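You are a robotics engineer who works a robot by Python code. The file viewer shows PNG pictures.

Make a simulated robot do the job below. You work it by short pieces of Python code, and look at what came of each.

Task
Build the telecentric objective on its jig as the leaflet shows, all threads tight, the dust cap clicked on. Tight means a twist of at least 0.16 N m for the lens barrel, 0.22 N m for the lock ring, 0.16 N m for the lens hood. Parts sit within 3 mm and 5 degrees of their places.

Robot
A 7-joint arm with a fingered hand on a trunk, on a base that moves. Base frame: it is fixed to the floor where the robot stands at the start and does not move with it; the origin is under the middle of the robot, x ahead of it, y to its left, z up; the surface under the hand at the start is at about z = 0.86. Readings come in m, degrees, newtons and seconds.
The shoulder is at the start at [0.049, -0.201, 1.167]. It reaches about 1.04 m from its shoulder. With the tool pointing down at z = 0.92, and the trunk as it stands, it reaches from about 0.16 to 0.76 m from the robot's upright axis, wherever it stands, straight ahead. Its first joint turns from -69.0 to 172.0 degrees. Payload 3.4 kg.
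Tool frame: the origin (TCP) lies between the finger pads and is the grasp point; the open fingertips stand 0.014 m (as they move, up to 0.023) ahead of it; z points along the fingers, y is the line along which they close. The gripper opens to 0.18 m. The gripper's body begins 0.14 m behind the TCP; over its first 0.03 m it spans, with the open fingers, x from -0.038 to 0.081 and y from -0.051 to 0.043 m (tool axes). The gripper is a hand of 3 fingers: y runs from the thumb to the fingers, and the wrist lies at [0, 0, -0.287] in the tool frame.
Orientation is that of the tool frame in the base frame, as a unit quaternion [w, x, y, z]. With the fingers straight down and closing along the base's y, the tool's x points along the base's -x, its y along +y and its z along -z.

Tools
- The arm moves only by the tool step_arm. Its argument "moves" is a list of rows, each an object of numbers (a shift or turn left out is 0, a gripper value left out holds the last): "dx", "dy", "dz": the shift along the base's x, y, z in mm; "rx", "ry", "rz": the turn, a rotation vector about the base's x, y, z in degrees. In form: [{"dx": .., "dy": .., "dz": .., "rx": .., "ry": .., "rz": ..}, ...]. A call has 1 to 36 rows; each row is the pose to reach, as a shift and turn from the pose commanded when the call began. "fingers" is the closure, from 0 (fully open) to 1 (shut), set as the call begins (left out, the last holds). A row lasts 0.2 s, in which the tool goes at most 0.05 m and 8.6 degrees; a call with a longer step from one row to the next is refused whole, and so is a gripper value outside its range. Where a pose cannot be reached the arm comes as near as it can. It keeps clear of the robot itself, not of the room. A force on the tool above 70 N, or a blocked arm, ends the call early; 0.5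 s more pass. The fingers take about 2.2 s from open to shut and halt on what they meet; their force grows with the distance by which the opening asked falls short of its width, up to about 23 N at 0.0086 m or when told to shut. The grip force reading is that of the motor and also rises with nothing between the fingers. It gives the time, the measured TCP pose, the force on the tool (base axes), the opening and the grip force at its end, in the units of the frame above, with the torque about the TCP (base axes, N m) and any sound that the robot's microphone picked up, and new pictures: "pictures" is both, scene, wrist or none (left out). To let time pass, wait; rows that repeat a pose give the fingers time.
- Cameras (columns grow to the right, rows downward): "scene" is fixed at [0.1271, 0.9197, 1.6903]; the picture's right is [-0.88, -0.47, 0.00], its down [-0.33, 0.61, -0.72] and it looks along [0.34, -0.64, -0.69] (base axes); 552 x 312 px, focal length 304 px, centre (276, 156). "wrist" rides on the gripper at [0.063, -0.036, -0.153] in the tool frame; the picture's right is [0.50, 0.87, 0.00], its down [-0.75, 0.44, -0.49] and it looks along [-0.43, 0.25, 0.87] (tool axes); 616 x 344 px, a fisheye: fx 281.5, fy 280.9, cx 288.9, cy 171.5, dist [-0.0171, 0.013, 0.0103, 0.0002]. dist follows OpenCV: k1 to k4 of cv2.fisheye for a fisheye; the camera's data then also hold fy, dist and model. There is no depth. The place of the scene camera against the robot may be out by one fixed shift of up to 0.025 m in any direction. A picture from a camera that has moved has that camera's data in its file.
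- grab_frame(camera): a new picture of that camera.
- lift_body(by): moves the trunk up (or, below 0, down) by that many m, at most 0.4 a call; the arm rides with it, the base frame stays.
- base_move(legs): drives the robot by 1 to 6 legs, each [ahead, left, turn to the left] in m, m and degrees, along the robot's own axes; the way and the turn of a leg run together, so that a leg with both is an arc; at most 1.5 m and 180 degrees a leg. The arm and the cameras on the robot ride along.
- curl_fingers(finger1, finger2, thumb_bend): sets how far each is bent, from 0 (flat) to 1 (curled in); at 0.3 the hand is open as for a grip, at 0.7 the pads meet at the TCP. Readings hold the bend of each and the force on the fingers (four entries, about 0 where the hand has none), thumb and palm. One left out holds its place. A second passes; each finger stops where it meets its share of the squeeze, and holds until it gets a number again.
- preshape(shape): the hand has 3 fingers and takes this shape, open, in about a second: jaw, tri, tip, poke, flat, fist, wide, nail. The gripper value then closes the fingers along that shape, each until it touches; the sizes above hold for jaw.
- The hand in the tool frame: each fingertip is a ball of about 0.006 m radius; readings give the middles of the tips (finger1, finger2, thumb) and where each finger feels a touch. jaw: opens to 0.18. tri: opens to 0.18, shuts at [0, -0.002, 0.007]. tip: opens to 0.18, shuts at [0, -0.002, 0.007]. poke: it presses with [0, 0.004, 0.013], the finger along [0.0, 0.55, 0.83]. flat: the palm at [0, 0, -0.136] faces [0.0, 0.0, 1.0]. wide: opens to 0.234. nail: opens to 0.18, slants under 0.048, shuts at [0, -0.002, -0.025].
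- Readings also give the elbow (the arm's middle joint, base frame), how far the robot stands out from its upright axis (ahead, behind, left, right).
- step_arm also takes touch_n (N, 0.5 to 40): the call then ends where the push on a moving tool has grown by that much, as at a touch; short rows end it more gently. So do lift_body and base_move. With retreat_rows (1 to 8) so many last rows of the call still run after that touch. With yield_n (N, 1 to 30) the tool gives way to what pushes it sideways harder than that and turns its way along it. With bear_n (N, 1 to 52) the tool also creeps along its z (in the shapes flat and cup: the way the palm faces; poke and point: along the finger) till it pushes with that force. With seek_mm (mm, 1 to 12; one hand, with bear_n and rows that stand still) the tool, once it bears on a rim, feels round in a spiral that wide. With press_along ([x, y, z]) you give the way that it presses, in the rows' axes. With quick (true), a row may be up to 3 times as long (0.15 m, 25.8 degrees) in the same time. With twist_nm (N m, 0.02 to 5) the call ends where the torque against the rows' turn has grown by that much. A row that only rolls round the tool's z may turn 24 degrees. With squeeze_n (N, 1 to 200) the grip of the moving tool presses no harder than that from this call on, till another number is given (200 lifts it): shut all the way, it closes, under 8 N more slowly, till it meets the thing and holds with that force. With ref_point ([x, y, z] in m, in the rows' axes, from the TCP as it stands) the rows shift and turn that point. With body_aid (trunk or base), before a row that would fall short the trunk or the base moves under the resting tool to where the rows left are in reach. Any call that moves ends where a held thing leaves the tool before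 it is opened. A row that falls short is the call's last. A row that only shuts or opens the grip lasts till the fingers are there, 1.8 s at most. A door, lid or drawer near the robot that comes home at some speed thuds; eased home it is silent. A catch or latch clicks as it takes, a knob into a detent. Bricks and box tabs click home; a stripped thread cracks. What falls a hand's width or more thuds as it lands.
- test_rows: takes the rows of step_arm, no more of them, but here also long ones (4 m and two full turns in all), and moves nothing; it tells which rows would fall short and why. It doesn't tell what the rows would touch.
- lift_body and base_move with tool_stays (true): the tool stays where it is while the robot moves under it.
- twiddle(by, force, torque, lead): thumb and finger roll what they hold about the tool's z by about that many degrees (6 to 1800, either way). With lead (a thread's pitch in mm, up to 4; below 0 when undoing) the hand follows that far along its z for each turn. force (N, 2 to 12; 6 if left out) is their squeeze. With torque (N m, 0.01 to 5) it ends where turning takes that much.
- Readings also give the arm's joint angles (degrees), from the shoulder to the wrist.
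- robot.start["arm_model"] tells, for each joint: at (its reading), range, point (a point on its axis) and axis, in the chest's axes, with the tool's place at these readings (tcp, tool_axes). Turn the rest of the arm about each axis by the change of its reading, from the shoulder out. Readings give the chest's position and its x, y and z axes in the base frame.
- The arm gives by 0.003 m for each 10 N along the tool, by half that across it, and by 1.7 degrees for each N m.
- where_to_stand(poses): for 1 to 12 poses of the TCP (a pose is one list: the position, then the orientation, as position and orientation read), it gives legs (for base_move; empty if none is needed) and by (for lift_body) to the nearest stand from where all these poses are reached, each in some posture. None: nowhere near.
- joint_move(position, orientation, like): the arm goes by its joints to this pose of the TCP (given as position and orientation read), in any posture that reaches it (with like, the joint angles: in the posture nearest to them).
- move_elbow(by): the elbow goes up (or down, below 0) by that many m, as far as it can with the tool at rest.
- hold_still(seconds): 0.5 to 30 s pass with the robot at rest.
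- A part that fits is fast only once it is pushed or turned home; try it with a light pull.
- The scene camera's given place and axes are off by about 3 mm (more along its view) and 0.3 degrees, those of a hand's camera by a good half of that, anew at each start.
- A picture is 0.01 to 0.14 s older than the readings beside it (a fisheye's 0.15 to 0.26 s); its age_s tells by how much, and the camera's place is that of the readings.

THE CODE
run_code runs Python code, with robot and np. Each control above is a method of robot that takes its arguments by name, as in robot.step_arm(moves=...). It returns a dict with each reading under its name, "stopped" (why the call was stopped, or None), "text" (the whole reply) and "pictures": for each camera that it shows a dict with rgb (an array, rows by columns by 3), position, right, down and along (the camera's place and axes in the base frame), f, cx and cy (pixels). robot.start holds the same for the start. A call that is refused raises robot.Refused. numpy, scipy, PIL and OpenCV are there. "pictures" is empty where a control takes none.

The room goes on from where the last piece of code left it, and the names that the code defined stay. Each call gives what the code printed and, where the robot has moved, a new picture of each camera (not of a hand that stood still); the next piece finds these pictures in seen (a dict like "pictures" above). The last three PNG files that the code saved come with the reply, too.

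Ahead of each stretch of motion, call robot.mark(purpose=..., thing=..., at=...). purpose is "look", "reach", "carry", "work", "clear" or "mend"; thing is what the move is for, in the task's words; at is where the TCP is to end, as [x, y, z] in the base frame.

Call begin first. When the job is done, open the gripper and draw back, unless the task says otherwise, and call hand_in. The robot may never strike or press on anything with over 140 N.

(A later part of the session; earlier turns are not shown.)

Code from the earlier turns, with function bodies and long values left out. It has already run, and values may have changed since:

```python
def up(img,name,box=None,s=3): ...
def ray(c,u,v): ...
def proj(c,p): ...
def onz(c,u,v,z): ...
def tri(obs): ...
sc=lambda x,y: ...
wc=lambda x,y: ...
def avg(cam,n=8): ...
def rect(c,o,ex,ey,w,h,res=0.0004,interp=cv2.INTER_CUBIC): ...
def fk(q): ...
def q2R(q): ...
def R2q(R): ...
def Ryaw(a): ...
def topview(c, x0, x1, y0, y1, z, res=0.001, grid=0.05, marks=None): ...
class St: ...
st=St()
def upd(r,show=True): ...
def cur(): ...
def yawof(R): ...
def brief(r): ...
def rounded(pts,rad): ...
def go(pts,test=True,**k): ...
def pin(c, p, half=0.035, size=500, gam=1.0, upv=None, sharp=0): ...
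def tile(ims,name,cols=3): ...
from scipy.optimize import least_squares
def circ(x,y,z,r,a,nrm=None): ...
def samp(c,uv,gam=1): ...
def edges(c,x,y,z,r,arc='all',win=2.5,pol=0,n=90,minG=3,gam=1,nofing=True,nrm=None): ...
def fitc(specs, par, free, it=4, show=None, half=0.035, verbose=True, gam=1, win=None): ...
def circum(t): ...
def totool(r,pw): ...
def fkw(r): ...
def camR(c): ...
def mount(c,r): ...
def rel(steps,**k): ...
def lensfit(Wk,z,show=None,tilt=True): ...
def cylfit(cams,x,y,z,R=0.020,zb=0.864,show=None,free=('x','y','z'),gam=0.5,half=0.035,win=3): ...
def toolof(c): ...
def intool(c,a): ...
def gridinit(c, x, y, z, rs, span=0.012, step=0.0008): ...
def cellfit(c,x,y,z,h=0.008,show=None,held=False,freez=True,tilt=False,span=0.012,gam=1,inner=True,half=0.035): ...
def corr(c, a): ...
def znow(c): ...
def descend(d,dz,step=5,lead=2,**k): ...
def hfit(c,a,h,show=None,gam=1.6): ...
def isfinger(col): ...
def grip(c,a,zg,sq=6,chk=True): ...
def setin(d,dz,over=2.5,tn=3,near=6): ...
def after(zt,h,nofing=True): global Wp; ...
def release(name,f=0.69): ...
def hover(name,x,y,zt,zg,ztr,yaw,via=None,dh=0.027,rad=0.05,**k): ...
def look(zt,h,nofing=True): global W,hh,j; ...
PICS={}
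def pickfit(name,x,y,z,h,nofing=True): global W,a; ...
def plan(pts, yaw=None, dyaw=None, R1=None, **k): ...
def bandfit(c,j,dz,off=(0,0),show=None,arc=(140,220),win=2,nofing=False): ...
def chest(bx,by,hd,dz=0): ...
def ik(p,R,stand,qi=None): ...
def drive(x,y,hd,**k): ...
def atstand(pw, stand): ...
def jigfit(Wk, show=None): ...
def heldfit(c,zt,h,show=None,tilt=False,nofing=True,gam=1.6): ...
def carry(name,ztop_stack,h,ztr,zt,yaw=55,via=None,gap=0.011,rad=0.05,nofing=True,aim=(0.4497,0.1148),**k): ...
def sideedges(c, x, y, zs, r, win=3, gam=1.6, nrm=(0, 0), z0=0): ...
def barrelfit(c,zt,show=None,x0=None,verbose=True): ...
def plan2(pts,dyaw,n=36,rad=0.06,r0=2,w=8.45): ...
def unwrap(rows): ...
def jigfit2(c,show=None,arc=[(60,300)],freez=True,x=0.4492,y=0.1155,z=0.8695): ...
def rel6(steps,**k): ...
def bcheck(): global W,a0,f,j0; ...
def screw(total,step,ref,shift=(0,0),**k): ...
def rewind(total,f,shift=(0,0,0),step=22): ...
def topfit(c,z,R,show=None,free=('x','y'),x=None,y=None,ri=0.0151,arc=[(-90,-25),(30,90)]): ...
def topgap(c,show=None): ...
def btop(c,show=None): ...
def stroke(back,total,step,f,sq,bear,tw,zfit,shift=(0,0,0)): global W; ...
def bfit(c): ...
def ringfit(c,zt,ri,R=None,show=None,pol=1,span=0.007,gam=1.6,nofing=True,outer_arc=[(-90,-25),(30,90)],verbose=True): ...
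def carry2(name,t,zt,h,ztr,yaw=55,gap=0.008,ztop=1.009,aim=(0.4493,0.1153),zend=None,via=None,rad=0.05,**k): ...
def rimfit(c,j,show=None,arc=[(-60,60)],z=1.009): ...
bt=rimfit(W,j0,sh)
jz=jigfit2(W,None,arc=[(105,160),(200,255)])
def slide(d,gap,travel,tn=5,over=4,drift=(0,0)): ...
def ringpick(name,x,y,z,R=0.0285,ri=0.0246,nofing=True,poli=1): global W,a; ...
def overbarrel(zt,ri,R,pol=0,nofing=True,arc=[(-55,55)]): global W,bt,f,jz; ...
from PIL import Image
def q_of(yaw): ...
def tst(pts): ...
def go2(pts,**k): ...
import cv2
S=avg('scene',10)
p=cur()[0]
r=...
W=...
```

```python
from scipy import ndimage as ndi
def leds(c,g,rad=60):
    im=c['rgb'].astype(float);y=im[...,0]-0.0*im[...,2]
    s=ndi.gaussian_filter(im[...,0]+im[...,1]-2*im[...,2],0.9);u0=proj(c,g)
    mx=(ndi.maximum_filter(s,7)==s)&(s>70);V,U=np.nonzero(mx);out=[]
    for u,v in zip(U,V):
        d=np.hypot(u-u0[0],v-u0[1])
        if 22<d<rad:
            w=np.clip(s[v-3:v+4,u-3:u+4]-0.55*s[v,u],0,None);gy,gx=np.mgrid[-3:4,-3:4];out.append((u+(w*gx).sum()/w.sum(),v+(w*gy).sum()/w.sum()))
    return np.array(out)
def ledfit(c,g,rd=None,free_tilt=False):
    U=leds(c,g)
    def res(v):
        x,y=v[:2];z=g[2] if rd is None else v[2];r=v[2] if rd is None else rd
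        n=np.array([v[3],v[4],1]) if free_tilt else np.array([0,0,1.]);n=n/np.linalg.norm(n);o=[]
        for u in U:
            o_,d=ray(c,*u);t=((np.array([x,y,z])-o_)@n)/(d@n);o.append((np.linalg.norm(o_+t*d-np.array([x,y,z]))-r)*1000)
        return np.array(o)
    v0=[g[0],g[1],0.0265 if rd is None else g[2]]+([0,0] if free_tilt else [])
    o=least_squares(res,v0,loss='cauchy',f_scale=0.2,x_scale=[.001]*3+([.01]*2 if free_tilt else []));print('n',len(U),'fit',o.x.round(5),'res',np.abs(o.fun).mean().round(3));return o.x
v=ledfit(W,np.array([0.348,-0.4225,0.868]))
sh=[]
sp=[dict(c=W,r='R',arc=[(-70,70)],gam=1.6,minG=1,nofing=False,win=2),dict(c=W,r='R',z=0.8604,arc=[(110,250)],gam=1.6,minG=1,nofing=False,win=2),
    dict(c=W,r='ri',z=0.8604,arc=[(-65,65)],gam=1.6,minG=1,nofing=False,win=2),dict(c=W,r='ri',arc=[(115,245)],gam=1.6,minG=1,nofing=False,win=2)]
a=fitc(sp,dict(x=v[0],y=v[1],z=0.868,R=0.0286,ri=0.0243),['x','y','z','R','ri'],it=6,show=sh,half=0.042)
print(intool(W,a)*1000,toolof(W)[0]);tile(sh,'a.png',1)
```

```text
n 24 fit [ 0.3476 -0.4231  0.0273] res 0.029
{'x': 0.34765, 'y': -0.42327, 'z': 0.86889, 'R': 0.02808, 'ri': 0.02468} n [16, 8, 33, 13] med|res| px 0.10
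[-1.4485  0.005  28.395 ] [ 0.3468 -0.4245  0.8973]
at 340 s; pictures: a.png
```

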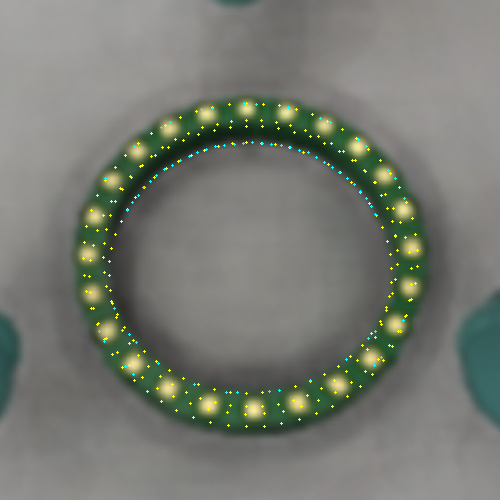

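```python
def chan(c,k):
    d=dict(c);d['rgb']=np.repeat(c['rgb'][...,k:k+1],3,2).copy();return d
Wc=dict(W);im=W['rgb'].astype(float);g=np.clip(im[...,2]-0.6*np.clip(im[...,0]-im[...,2],0,None),0,255);Wc['rgb']=np.repeat(g[...,None],3,2).astype(W['rgb'].dtype)
sh=[]
sp=[dict(c=Wc,r='R',arc=[(-70,70)],gam=1.0,minG=1,nofing=False,win=2.5),dict(c=Wc,r='R',z=0.8604,arc=[(110,250)],gam=1.0,minG=1,nofing=False,win=2.5),
    dict(c=Wc,r='ri',z=0.8604,arc=[(-65,65)],gam=1.0,minG=1,nofing=False,win=2.5),dict(c=Wc,r='ri',arc=[(115,245)],gam=1.0,minG=1,nofing=False,win=2.5)]
a=fitc(sp,dict(x=v[0],y=v[1],z=0.8675,R=0.0298,ri=0.0243),['x','y','z','R','ri'],it=6,show=sh,half=0.042)
print(intool(W,a)*1000,toolof(W)[0]);tile(sh,'a.png',1)
```

```text
{'x': 0.34768, 'y': -0.42303, 'z': 0.86738, 'R': 0.0299, 'ri': 0.02465} n [27, 33, 33, 16] med|res| px 0.12
[-1.6693  0.1222 29.9047] [ 0.3468 -0.4245  0.8973]
at 340 s; pictures: a.png
```

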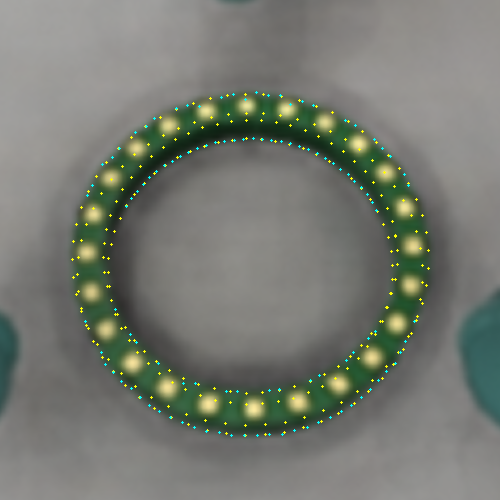

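```python
ok=grip(W,a,0.8722,8)
if ok:
    W=avg('wrist',8);p,Rt=toolof(W);print(p)
    v=ledfit(W,np.array([a['x'],a['y'],0.868]),rd=0.0273);v2=ledfit(W,np.array([a['x'],a['y'],0.868]),rd=0.0273,free_tilt=True)
    f=dict(x=v[0],y=v[1],z=v[2]);print(intool(W,f)*1000,circum(st.r['fingertips']))
    tile([pin(W,v,0.045,sharp=1)[0]],'a.png',1)
```

```text
corr [0.8091 0.4936]
t 342.0 stop stopped in row 5: the force on the tool changed by as much as was asked; the commanded pose now lies on the row's line, as far along as the tool got p [ 0.3492 -0.4232  0.8755] yaw 54.9 tilt [-0.1  -0.05] F [-0.4, 0.6, 0.6] T [0.0, 0.01, 0.01] w 0.0737 g 0.1
   q [94.0, 118.4, -89.6, 74.4, -89.5, 89.2, -2.2] ff [0.0, 0.0, 0.0, 0.1, 0.0, 0.0] tips [[0.0379, 0.022, 0.007], [-0.0372, 0.0219, 0.0068], [-0.0005, -0.0425, 0.0075]]
   | joints allow a turn about the tool's z of: [170.0, -160.0]
   | stopped in row 5: the force on the tool changed by as much as was asked; the commanded pose now lies on the row's line, as far along as the tool got
still there? 0.94
t 343.3 stop None p [ 0.3492 -0.4233  0.8756] yaw 54.9 tilt [-0.1  -0.05] F [-0.1, 0.0, -0.4] T [-0.04, -0.02, 0.01] w 0.0534 g 7.8
   q [94.0, 118.5, -89.5, 74.5, -89.5, 89.2, -2.2] ff [6.7, 6.5, 0.0, 0.0, 7.1, 0.0] tips [[0.0292, 0.0158, 0.0075], [-0.0307, 0.0167, 0.0063], [0.0, -0.0309, 0.0065]]
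   | mean force: [0.05, 0.03, 0.07]
   | touch: [[0.0267, 0.0146, 0.0069], [-0.0264, 0.0162, 0.0071], [-0.0004, -0.0266, 0.0067]]
   | joints allow a turn about the tool's z of: [170.0, -160.0]
[ 0.3483 -0.4242  0.8744]
n 24 fit [ 0.3458 -0.4231  0.8671] res 0.077
n 24 fit [ 0.3458 -0.4232  0.8674 -0.0043  0.008 ] res 0.063
[0.5274 2.684  7.3447] (array([-0.001 ,  0.0022]), np.float64(0.03309400893906869))
at 343 s; pictures: scene, wrist, a.png
```

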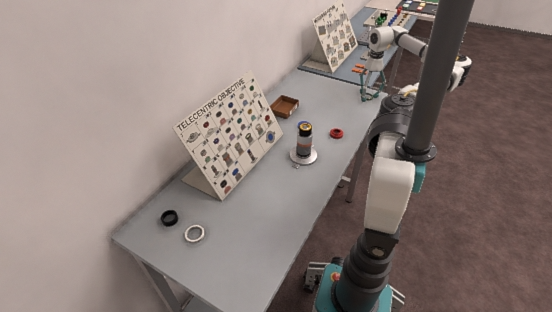

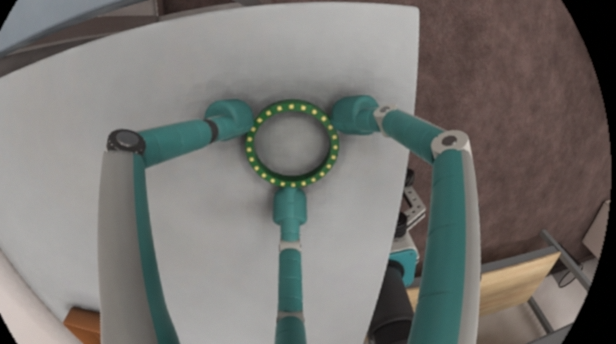

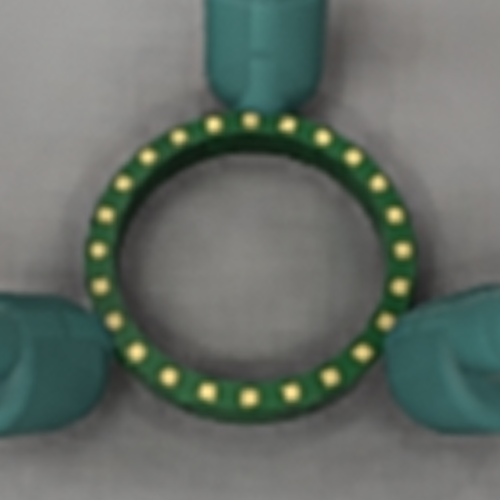

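```python
robot.mark(purpose='carry',thing='green LED ring',at=[0.451,0.1145,0.994])
r=rel([(0,0,3),(0,0,9),(0,0,17),(0,0,22),(0,0,22),(0,0,22)])
W=avg('wrist',6);p,Rt=toolof(W);g=p+Rt@np.array([0.0005,0.0027,0.0073])
v=ledfit(W,g,rd=0.0273);v2=ledfit(W,g,rd=0.0273,free_tilt=True)
f=dict(x=v[0],y=v[1],z=v[2]);print(intool(W,f)*1000,circum(st.r['fingertips']))
```

```text
t 344.6 stop None p [ 0.3486 -0.4229  0.8963] yaw 54.9 tilt [ 0.05 -0.1 ] F [0.0, 0.2, -0.8] T [0.0, -0.02, 0.01] w 0.0537 g 8.1
   q [92.6, 118.5, -85.8, 74.7, -89.5, 91.6, -2.0] ff [7.3, 7.5, 0.0, 0.0, 7.5, 0.1] tips [[0.0292, 0.0158, 0.0075], [-0.0307, 0.0167, 0.0063], [0.0, -0.0309, 0.0065]]
   | mean force: [-0.25, 0.12, -0.25]
   | touch: [[0.0256, 0.0159, 0.0071], [-0.0262, 0.0159, 0.0073], [-0.0001, -0.0273, 0.0074]]
   | joints allow a turn about the tool's z of: [170.0, -160.0]
n 22 fit [ 0.3465 -0.4224  0.8896] res 0.108
n 22 fit [ 0.3464 -0.4225  0.8899 -0.0189  0.0095] res 0.058
[0.4942 3.1587 7.0869] (array([-0.001 ,  0.0022]), np.float64(0.03309400893906869))
at 345 s; pictures: scene, wrist
```

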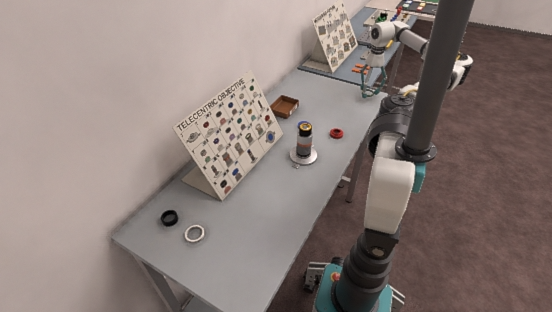

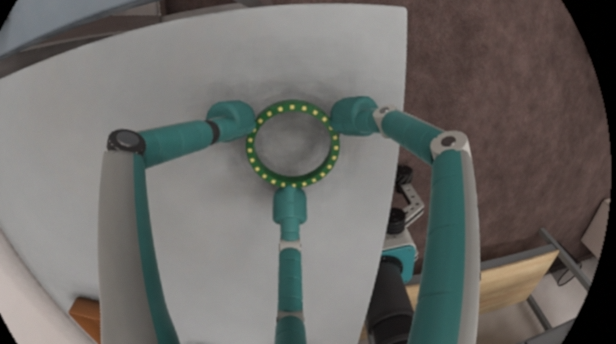

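```python
t=intool(W,f).copy();t[2]=0
o=Ryaw(55)@t;x,y=0.4490-o[0],0.1153-o[1]
r=go2([(0.352,-0.41,0.92),(0.43,-0.10,0.97),(0.448,0.025,1.041),(x,y,1.041),(x,y,1.029)],yaw=55,rad=0.035,hold=3)
def overgreen():
    global W,f,jz,bt
    W=avg('wrist',8);p,Rt=toolof(W);g=p+Rt@np.array([0.0005,0.003,0.0073]);sh=[]
    v=ledfit(W,g,rd=0.0273);v2=ledfit(W,g,rd=0.0273,free_tilt=True)
    f=dict(x=v[0],y=v[1],z=v[2]);print(intool(W,f)*1000)
    jz=jigfit2(W,sh,arc=[(105,160),(200,255)])
    dzc=float(np.clip(jz['z']-0.8695,-0.002,0.002))*0.7
    bt=rimfit(W,jz,sh,arc=[(-55,55)],z=1.009+dzc)
    for n,o in (('jig',jz),('rim',bt)): print(n,'- ring',round((o['x']-f['x'])*1000,2),round((o['y']-f['y'])*1000,2))
    print('ring top over barrel',(f['z']-1.009-dzc)*1000)
    sh.append(pin(W,(jz['x'],jz['y'],1.012),0.04,gam=0.7,sharp=1)[0]);tile(sh,'a.png',3)
if r: overgreen()
```

```text
t 349.5 stop None p [0.4525 0.1134 1.0295] yaw 55.3 tilt [-0.11  0.2 ] F [-0.4, 0.4, -1.2] T [0.01, 0.0, 0.01] w 0.0524 g 8.2
   q [97.7, 72.0, -65.3, 127.4, -72.5, 110.6, 100.0] ff [7.7, 8.0, 0.1, 0.0, 6.3, 0.1] tips [[0.0286, 0.0181, 0.0069], [-0.0307, 0.0167, 0.0063], [0.0, -0.0309, 0.0065]]
   | mean force: [-0.16, -0.25, -0.24]
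   | touch: [[0.0251, 0.0162, 0.0074], [-0.0262, 0.016, 0.0073], [0.0003, -0.0269, 0.0068]]
   | joints allow a turn about the tool's z of: [70.0, -270.0]
n 24 fit [0.4488 0.1157 1.0225] res 0.879
n 24 fit [0.4488 0.1157 1.0227 0.0023 0.0041] res 0.874
[0.0359 3.4459 7.4075]
{'x': 0.44887, 'y': 0.11639, 'z': 0.86854, 'R': 0.055} n [28] med|res| px 0.01
{'x': 0.44833, 'y': 0.11616, 'z': 1.00833, 'R': 0.0238} n [28] med|res| px 0.02
jig - ring 0.08 0.68
rim - ring -0.46 0.45
ring top over barrel 14.15903371890249
at 350 s; pictures: scene, wrist, a.png
```

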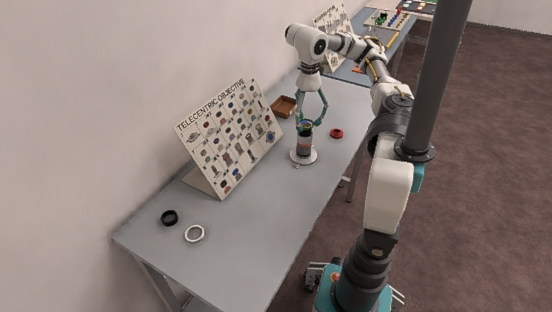

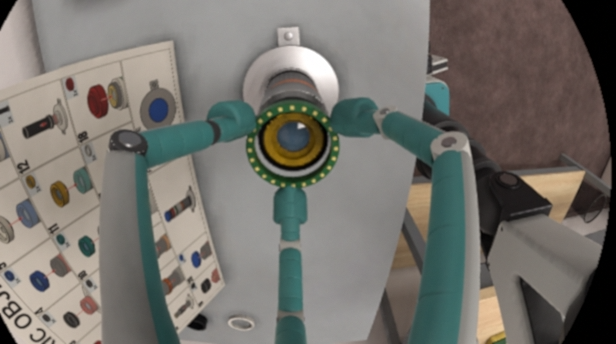

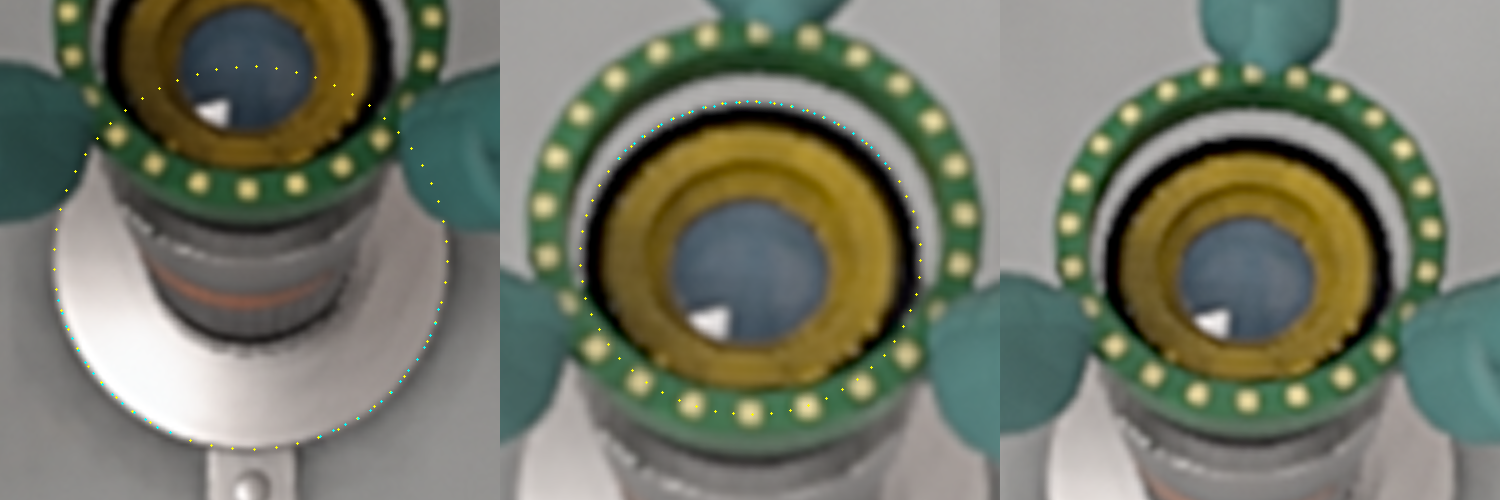

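```python
r=slide((-0.25,0.4),7.0,36.5,tn=4)
W=avg('wrist',6);print(toolof(W)[0]);S=avg('scene',8)
tile([pin(S,(0.4493,0.1153,0.97),0.07,sharp=1)[0],pin(W,(0.4493,0.1153,0.985),0.045,gam=0.8,sharp=1)[0]],'a.png',2)
```

```text
t 353.0 stop stopped in row 15: the force on the tool changed by as much as was asked; the commanded pose now lies on the row's line, as far along as the tool got p [0.4528 0.1124 0.9942] yaw 55.3 tilt [-0.16  0.3 ] F [0.4, 0.2, 1.6] T [-0.01, 0.02, -0.02] w 0.0524 g 8.5
   q [93.4, 73.9, -66.8, 129.7, -76.5, 106.6, 99.0] ff [8.2, 8.4, 0.0, 0.1, 6.5, 0.0] tips [[0.0286, 0.0181, 0.0069], [-0.0291, 0.0182, 0.0069], [0.0, -0.0309, 0.0065]]
   | touch: [[0.025, 0.0159, 0.0066], [-0.0259, 0.0163, 0.0069], [-0.0002, -0.027, 0.0078]]
   | joints allow a turn about the tool's z of: [70.0, -270.0]
   | stopped in row 15: the force on the tool changed by as much as was asked; the commanded pose now lies on the row's line, as far along as the tool got
[0.4523 0.1142 0.9943]
at 353 s; pictures: scene, wrist, a.png
```

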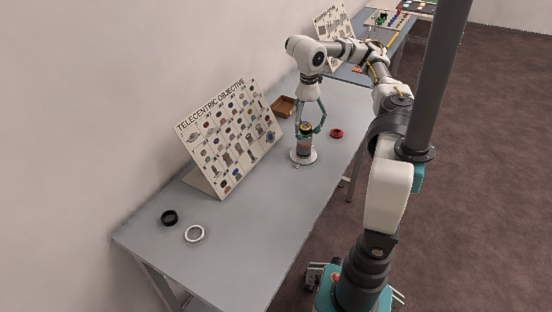

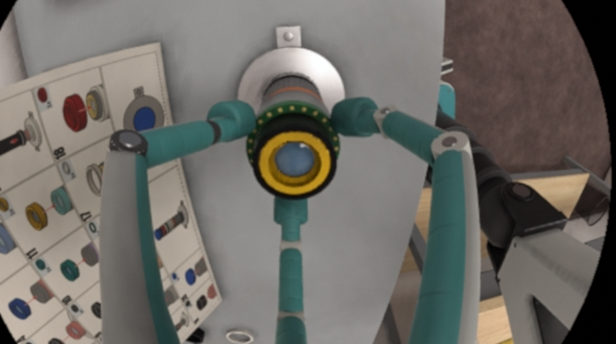

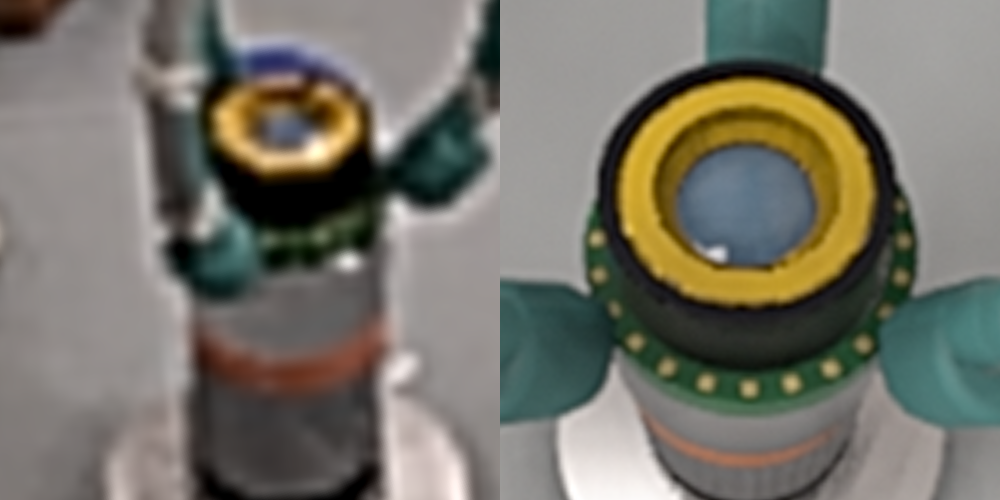

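```python
r=release('green LED ring',0.575)
robot.mark(purpose='reach',thing='white ring',at=[0.5976,0.602,0.874])
p=cur()[0]
r=go2([(p[0],p[1],1.04),(0.46,0.22,1.04),(0.49,0.50,0.96),(0.5976,0.602,0.92),(0.5976,0.602,0.898)],yaw=55,rad=0.04,hold=3)
if r:
    W=avg('wrist',8);PICS['white']=W
    tile([pin(W,(0.5976,0.602,0.868),0.045,sharp=1)[0],pin(W,(0.7075,0.5955,0.875),0.045,gam=0.6,sharp=1)[0]],'a.png',2)
```

```text
t 359.8 stop None p [0.5972 0.6049 0.8983] yaw 54.8 tilt [ 0.15 -0.05] F [0.0, 0.1, -0.5] T [0.0, 0.03, -0.01] w 0.0764 g 0.0
   q [97.1, -5.5, -89.6, 61.9, -88.9, 91.0, 109.3] ff [0.1, 0.0, 0.0, 0.0, 0.0, 0.0] tips [[0.0392, 0.0214, 0.0068], [-0.0381, 0.0222, 0.0069], [0.0001, -0.0437, 0.0064]]
   | mean force: [0.16, 0.03, -0.23]
   | joints allow a turn about the tool's z of: [60.0, -280.0]
at 360 s; pictures: scene, wrist, a.png
```

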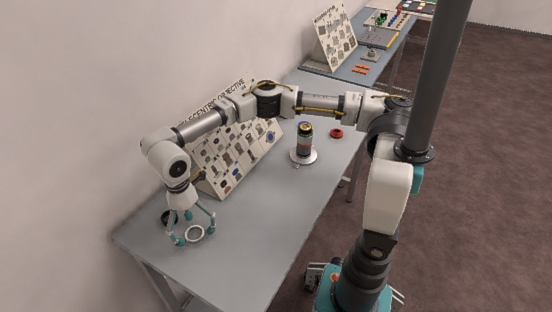

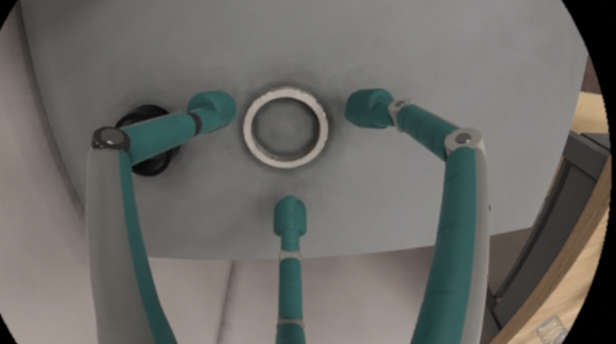

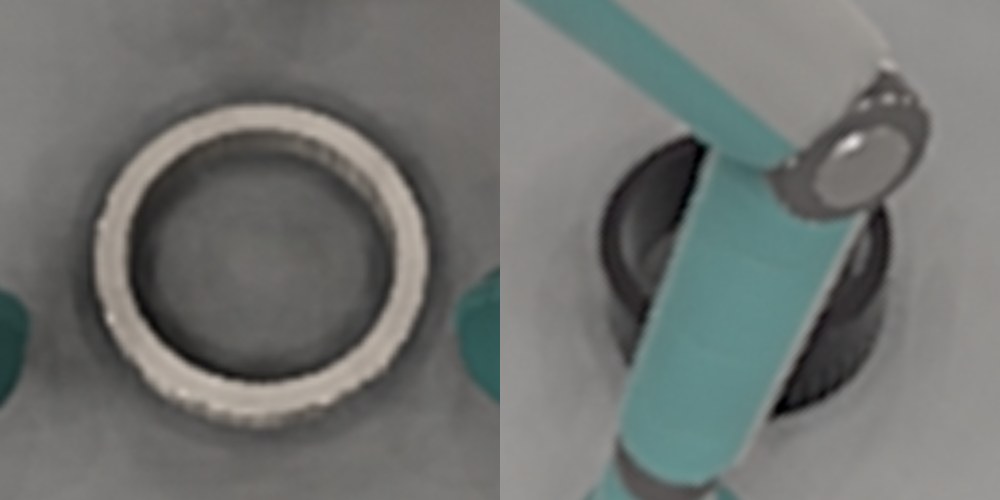

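```python
sh=[]
x,y=gridinit(W,0.5976,0.602,0.868,[(0.0298,0,-85,85),(0.0243,0,0,360)],0.008,0.0005)
sp=[dict(c=W,r='R',arc=[(-95,95)],gam=1.0,minG=1,win=2),dict(c=W,r='ri',pol=1,gam=1.0,minG=1,win=2),
    dict(c=W,r='R',z=0.8604,arc=[(140,220)],gam=1.0,minG=1,win=1.6,w=0.5),dict(c=W,r='ri',z=0.8604,arc=[(-50,50)],gam=1.0,minG=0.7,win=1.6,w=0.5)]
a=fitc(sp,dict(x=x,y=y,z=0.8675,R=0.0298,ri=0.0243),['x','y','z','R','ri'],it=6,show=sh,half=0.042)
print(intool(W,a)*1000,toolof(W)[0]);tile(sh,'a.png',1)
```

```text
{'x': 0.59952, 'y': 0.60143, 'z': 0.86879, 'R': 0.02961, 'ri': 0.02436} n [48, 90, 6, 26] med|res| px 0.10
[ 0.8872 -2.7596 29.7956] [0.5977 0.6038 0.8986]
at 360 s; pictures: a.png
```

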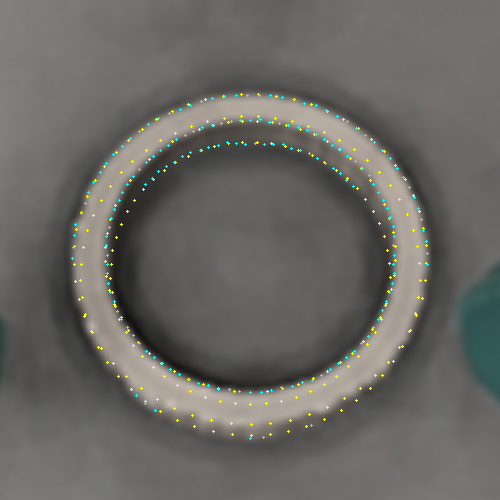

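```python
ok=grip(W,a,0.8725,8)
if ok:
    W=avg('wrist',8);p,Rt=toolof(W);print(p);sh=[]
    zt_w=p[2]-0.8688;print(zt_w)
    f=ringfit(W,zt_w,0.02436,0.0296,sh,gam=1.0);print(circum(st.r['fingertips']));tile(sh,'a.png',1)
```

```text
corr [ 1.6853 -3.2606]
t 361.9 stop stopped in row 6: the force on the tool changed by as much as was asked; the commanded pose now lies on the row's line, as far along as the tool got p [0.5981 0.6006 0.8738] yaw 54.8 tilt [0.1  0.05] F [-0.3, -0.3, 1.3] T [0.08, 0.03, 0.0] w 0.0757 g 0.0
   q [95.3, -4.8, -90.7, 62.5, -90.0, 89.2, 109.2] ff [0.9, 1.2, 0.0, 0.1, 0.0, 0.1] tips [[0.0384, 0.0218, 0.0071], [-0.039, 0.022, 0.0084], [0.0001, -0.0437, 0.0064]]
   | touch: [[0.039, 0.0226, 0.0146], [-0.0393, 0.0224, 0.0154], -]
   | joints allow a turn about the tool's z of: [60.0, -280.0]
   | stopped in row 6: the force on the tool changed by as much as was asked; the commanded pose now lies on the row's line, as far along as the tool got
still there? 0.92
t 363.4 stop None p [0.599  0.6005 0.8746] yaw 54.8 tilt [0.1  0.05] F [-0.4, 0.0, 2.3] T [0.06, 0.03, 0.01] w 0.0532 g 8.7
   q [95.3, -4.8, -90.8, 62.4, -90.0, 89.2, 109.1] ff [7.4, 8.7, 0.2, 0.0, 7.1, 0.0] tips [[0.0285, 0.0165, 0.0068], [-0.0294, 0.0163, 0.0075], [0.0003, -0.0304, 0.0074]]
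   | mean force: [-0.32, 0.51, 2.31]
   | touch: [[0.0255, 0.0168, 0.0069], [-0.0275, 0.0165, 0.0083], [0.0005, -0.0262, 0.0069]]
   | joints allow a turn about the tool's z of: [60.0, -280.0]
[0.6002 0.6004 0.8731]
0.004295683002601747
ring fixed z [0.8299 3.2192 4.2951] scale [0.3264 3.531  5.5279] tilt [-0.1  0.2] base [0.5971 0.6016 0.8688]
(array([-0.0004,  0.0019]), np.float64(0.03235655827477923))
at 363 s; pictures: scene, wrist, a.png
```

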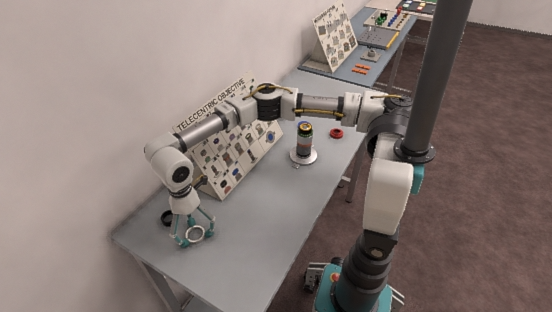

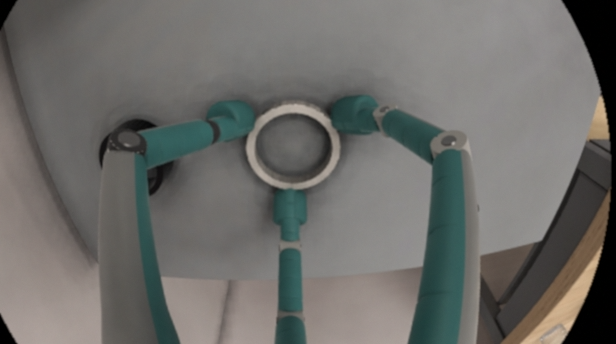

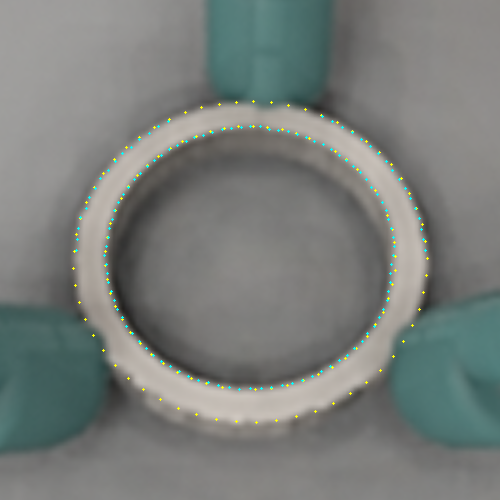

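```python
zt_w=0.0055;t=np.array([0.0003,0.0035,0])
o=Ryaw(55)@t;x,y=0.4487-o[0],0.1160-o[1]
robot.mark(purpose='carry',thing='white ring',at=[float(x),float(y),1.001])
p=cur()[0]
r=go2([(p[0],p[1],0.915),(0.49,0.50,0.96),(0.458,0.22,1.041),(x,y,1.041),(x,y,1.029)],yaw=55,rad=0.035,hold=3)
if r: overbarrel(zt_w,0.02436,0.0296)
```

```text
t 368.7 stop None p [0.4527 0.1119 1.0276] yaw 55.0 tilt [ 0.11 -0.2 ] F [0.6, 1.0, 0.8] T [0.0, 0.01, -0.03] w 0.0532 g 7.8
   q [105.8, 73.2, -75.3, 127.8, -72.3, 107.6, 99.1] ff [7.7, 8.1, 0.0, 0.1, 6.2, 0.0] tips [[0.0295, 0.0182, 0.0067], [-0.0304, 0.0182, 0.007], [0.0003, -0.0304, 0.0074]]
   | mean force: [-0.27, 0.2, -0.03]
   | touch: [[0.0262, 0.0157, 0.007], [-0.0277, 0.0165, 0.0078], [0.0004, -0.0257, 0.0068]]
   | joints allow a turn about the tool's z of: [70.0, -270.0]
ring fixed z [0.1281 4.2194 5.4841] scale [0.34   4.0868 4.8712] tilt [-0.3  0.4] base [0.449  0.1142 1.0218]
{'x': 0.44989, 'y': 0.11515, 'z': 0.8687, 'R': 0.055} n [28] med|res| px 0.10
{'x': 0.45057, 'y': 0.11849, 'z': 1.00814, 'R': 0.02, 'ri': 0.0151} n [23, 27] med|res| px 0.47
{'x': 0.44938, 'y': 0.11461, 'z': 1.00844, 'R': 0.0238} n [28] med|res| px 0.08
jig - ring 0.84 0.97
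rim - ring 0.34 0.43
yellow - ring 1.52 4.31
ring top over barrel 13.393438483823383
at 369 s; pictures: scene, wrist, a.png
```

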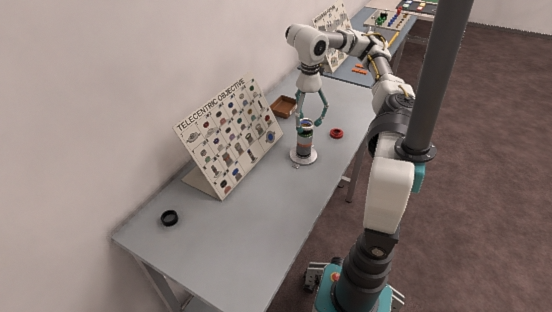

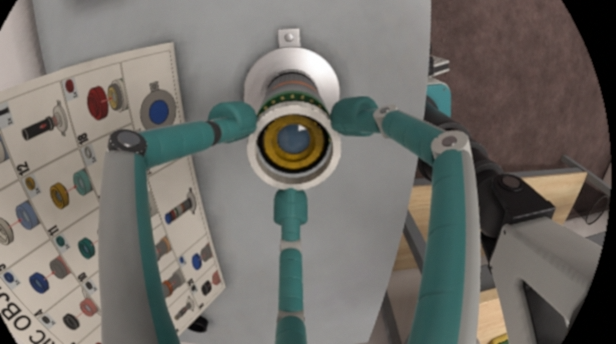

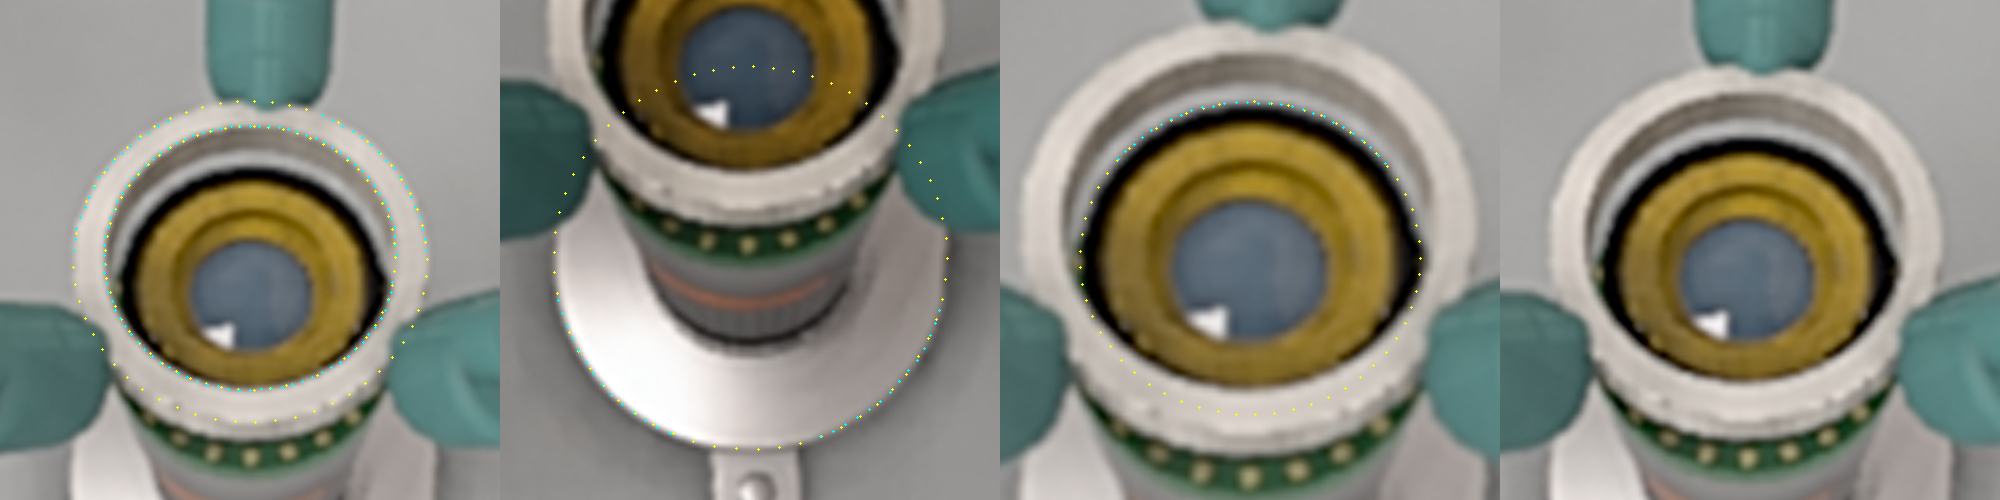

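```python
r=slide((0.45,0.5),5.0,27,tn=4)
W=avg('wrist',6);print(toolof(W)[0]);S=avg('scene',8)
tile([pin(S,(0.4493,0.1153,0.97),0.07,sharp=1)[0],pin(W,(0.4493,0.1153,0.995),0.045,gam=0.8,sharp=1)[0]],'a.png',2)
```

```text
t 371.9 stop stopped in row 13: the force on the tool changed by as much as was asked; the commanded pose now lies on the row's line, as far along as the tool got p [0.4533 0.1132 1.0032] yaw 55.0 tilt [ 0.15 -0.05] F [-0.1, 0.4, 1.8] T [0.02, 0.0, 0.0] w 0.0533 g 8.0
   q [102.9, 74.1, -76.3, 129.4, -75.2, 104.9, 98.8] ff [7.8, 8.6, 0.0, 0.0, 6.6, 0.1] tips [[0.0295, 0.0182, 0.0067], [-0.0304, 0.0182, 0.007], [0.0003, -0.0304, 0.0074]]
   | touch: [[0.0253, 0.0155, 0.0072], [-0.0268, 0.0162, 0.0071], [0.0005, -0.0256, 0.0067]]
   | joints allow a turn about the tool's z of: [70.0, -270.0]
   | stopped in row 13: the force on the tool changed by as much as was asked; the commanded pose now lies on the row's line, as far along as the tool got
[0.4517 0.1138 1.0028]
at 372 s; pictures: scene, wrist, a.png
```

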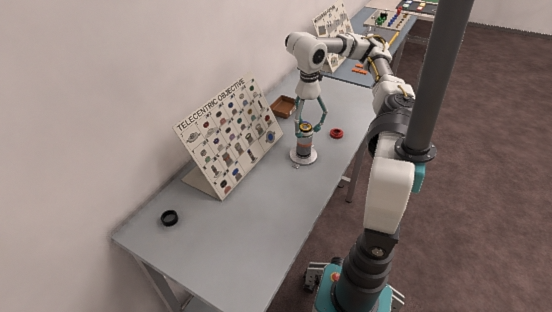

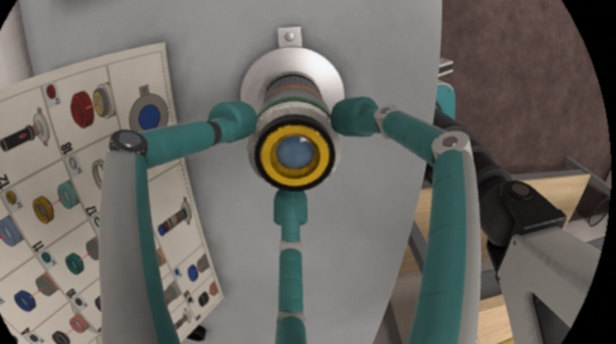

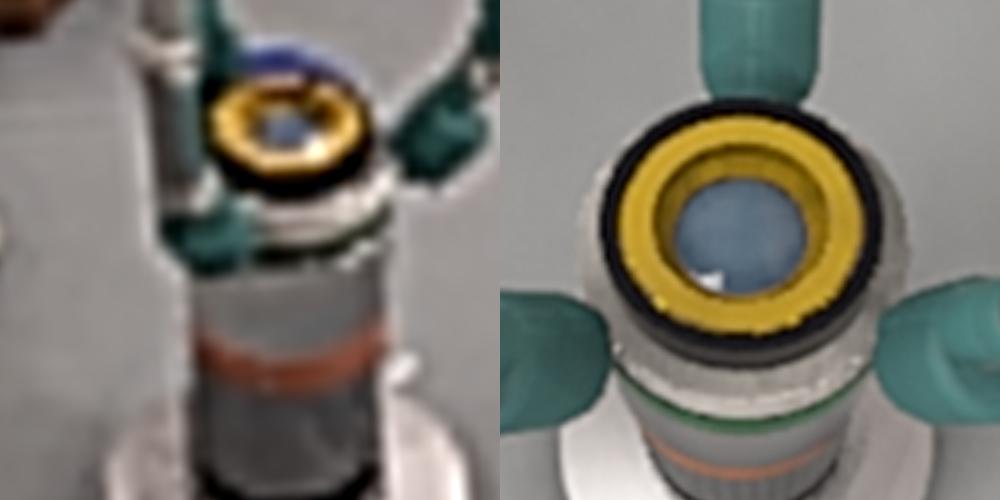

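```python
W1=W
r=release('white ring',0.575)
W2=avg('wrist',8)
c0=(0.4493,0.1153,0.995)
W2p=dict(W2);
for k in ('position','right','down','along'): W2p[k]=W1[k]
A=pin(W1,c0,0.04,gam=0.8,sharp=1)[0];B=pin(W2p,c0,0.04,gam=0.8,sharp=1)[0]
D=np.clip(128+2*(A.astype(float)-B),0,255).astype(np.uint8)
S2=avg('scene',10)
tile([A,B,D,pin(S2,(0.4493,0.1153,0.97),0.07,sharp=1)[0]],'a.png',4)
```

```text
at 373 s; pictures: scene, wrist, a.png
```

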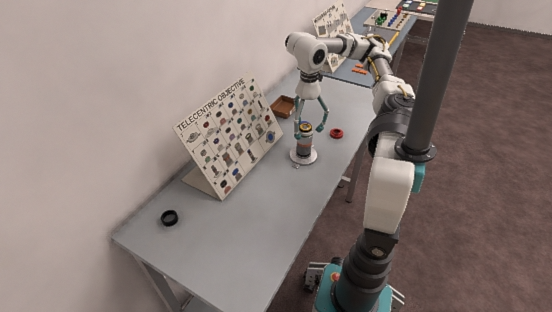

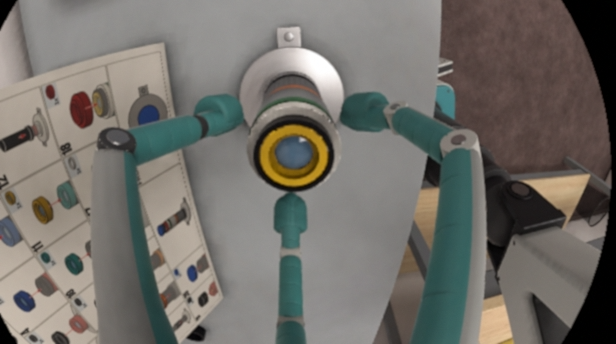

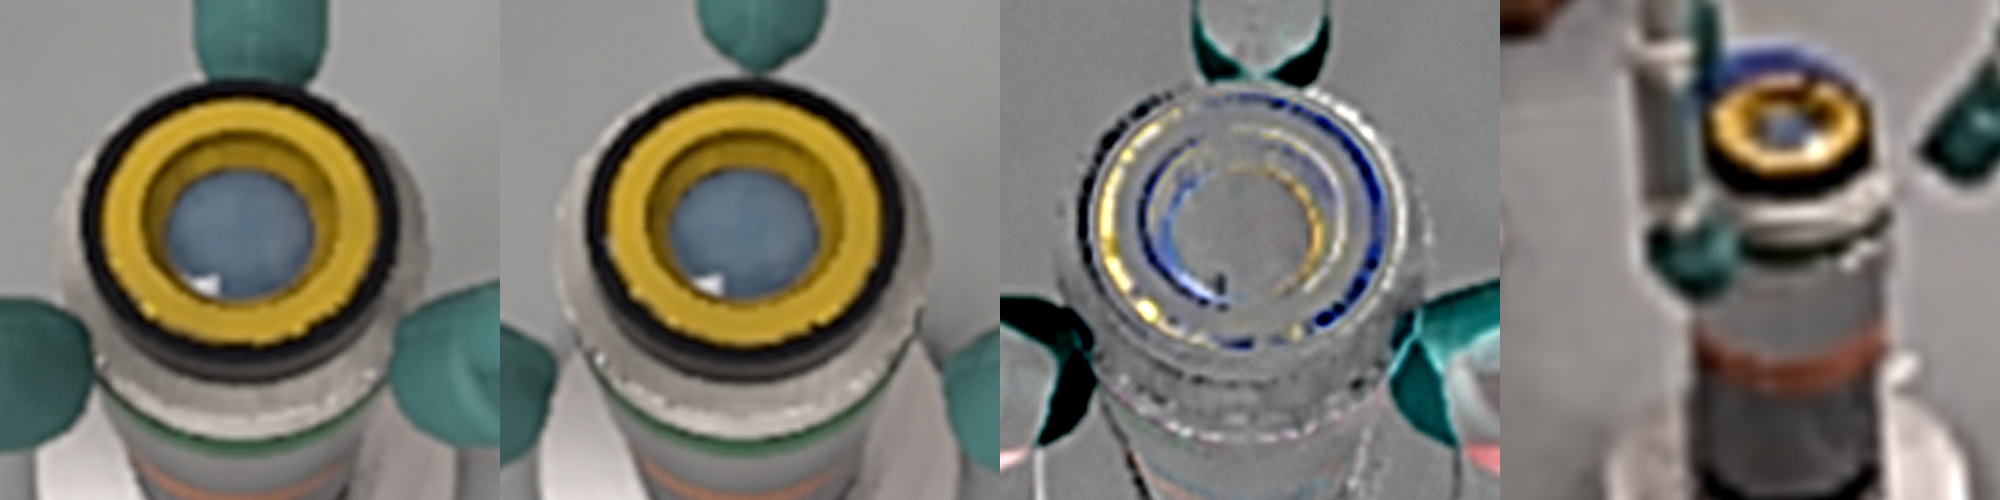

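```python
def unroll(c,ax,R,zs,angs):
    im=c['rgb'].astype(np.float32);Z,A=np.meshgrid(zs,np.radians(angs),indexing='ij')
    P=np.stack([ax[0]+R*np.cos(A),ax[1]+R*np.sin(A),Z],-1).reshape(-1,3);u=proj(c,P).reshape(Z.shape+(2,)).astype(np.float32)
    return cv2.remap(im,u[...,0],u[...,1],cv2.INTER_CUBIC)
S2=avg('scene',24)
d=np.array(S2['position'])-np.array([0.4493,0.1153,0.97]);a0=np.degrees(np.arctan2(d[1],d[0]));print(a0,d)
zs=np.arange(1.03,0.86,-0.0005);U=unroll(S2,(0.4493,0.1153),0.029,zs,np.arange(a0-90,a0+90,1.0))
Image.fromarray(np.clip(U,0,255).astype(np.uint8)).resize((540,1020)).save('a.png')
for z,c in zip(zs[::3],U[::3,95:125].mean(1)): 
    if 0.925<z<1.015: print('%.4f'%z,c.round(0))
```

```text
111.82842189540155 [-0.3222  0.8044  0.7203]
1.0135 [19. 13. 12.]
1.0120 [40. 33. 30.]
1.0105 [72. 64. 57.]
1.0090 [107.  98.  90.]
1.0075 [137. 128. 120.]
1.0060 [155. 146. 139.]
1.0045 [155. 146. 140.]
1.0030 [139. 130. 123.]
1.0015 [119. 110. 103.]
1.0000 [108. 100.  93.]
0.9985 [106.  99.  92.]
0.9970 [102.  96.  89.]
0.9955 [88. 84. 77.]
0.9940 [70. 67. 60.]
0.9925 [55. 53. 46.]
0.9910 [47. 47. 40.]
0.9895 [49. 49. 42.]
0.9880 [59. 58. 52.]
0.9865 [71. 69. 64.]
0.9850 [82. 80. 76.]
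0.9835 [93. 90. 86.]
0.9820 [101.  97.  94.]
0.9805 [103.  99.  96.]
0.9790 [102.  97.  94.]
0.9775 [101.  96.  94.]
0.9760 [102.  96.  95.]
0.9745 [103.  97.  96.]
0.9730 [103.  98.  96.]
0.9715 [103.  98.  96.]
0.9700 [102.  97.  96.]
0.9685 [102.  97.  96.]
0.9670 [102.  97.  95.]
0.9655 [101.  96.  95.]
0.9640 [101.  96.  94.]
0.9625 [102.  95.  94.]
0.9610 [103.  95.  93.]
0.9595 [104.  94.  92.]
0.9580 [106.  93.  90.]
0.9565 [108.  92.  88.]
0.9550 [109.  89.  84.]
0.9535 [108.  83.  77.]
0.9520 [104.  76.  67.]
0.9505 [100.  68.  58.]
0.9490 [95. 61. 50.]
0.9475 [93. 58. 47.]
0.9460 [92. 58. 47.]
0.9445 [90. 58. 47.]
0.9430 [86. 57. 47.]
0.9415 [80. 55. 47.]
0.9400 [74. 53. 47.]
0.9385 [69. 53. 48.]
0.9370 [66. 53. 49.]
0.9355 [64. 54. 51.]
0.9340 [62. 55. 53.]
0.9325 [61. 56. 54.]
0.9310 [61. 56. 56.]
0.9295 [61. 57. 56.]
0.9280 [61. 58. 57.]
0.9265 [61. 58. 57.]
0.9250 [61. 58. 57.]
at 373 s; pictures: a.png
```

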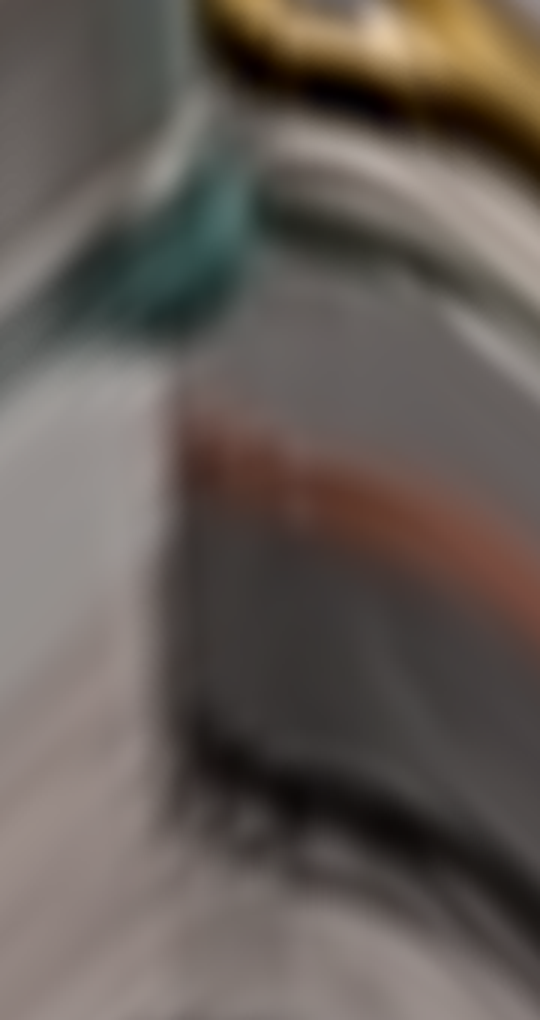

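```python
def go3(pts,dyaw,n,hold=3,rad=0.035,r0=1,**k):
    rows=unwrap(plan2(pts,dyaw,n=n,rad=rad,r0=r0));rows=rows+[rows[-1]]*hold
    t=robot.test_rows(moves=rows)
    if 'every row is in reach' not in t['text']:
        print('NOT MOVED',len(rows),t['text'][:500]);return None
    return upd(robot.step_arm(moves=rows,**k))
robot.mark(purpose='reach',thing='red lock ring',at=[0.375,-0.068,0.876])
p=cur()[0]
r=go3([(p[0],p[1],1.04),(0.435,0.03,1.035),(0.375,-0.068,0.945),(0.375,-0.068,0.908)],130,18)
if r:
    W=avg('wrist',8);PICS['red']=W
    tile([pin(W,(0.375,-0.068,0.875),0.045,sharp=1)[0],pin(W,(0.523,-0.058,0.868),0.045,sharp=1)[0]],'a.png',2)
```

```text
t 377.3 stop None p [ 0.3727 -0.0686  0.9051] yaw -175.0 tilt [-0.24  0.22] F [-0.3, -0.2, 0.2] T [0.03, 0.0, 0.03] w 0.0765 g 0.0
   q [99.0, 115.8, -87.7, 132.1, -87.6, 95.4, -72.0] ff [0.0, 0.0, 0.0, 0.0, 0.0, 0.0] tips [[0.0384, 0.0231, 0.0075], [-0.039, 0.0224, 0.0068], [0.0005, -0.0444, 0.0071]]
   | mean force: [-0.31, -0.05, 0.05]
   | joints allow a turn about the tool's z of: [240.0, -100.0]
at 377 s; pictures: scene, wrist, a.png
```

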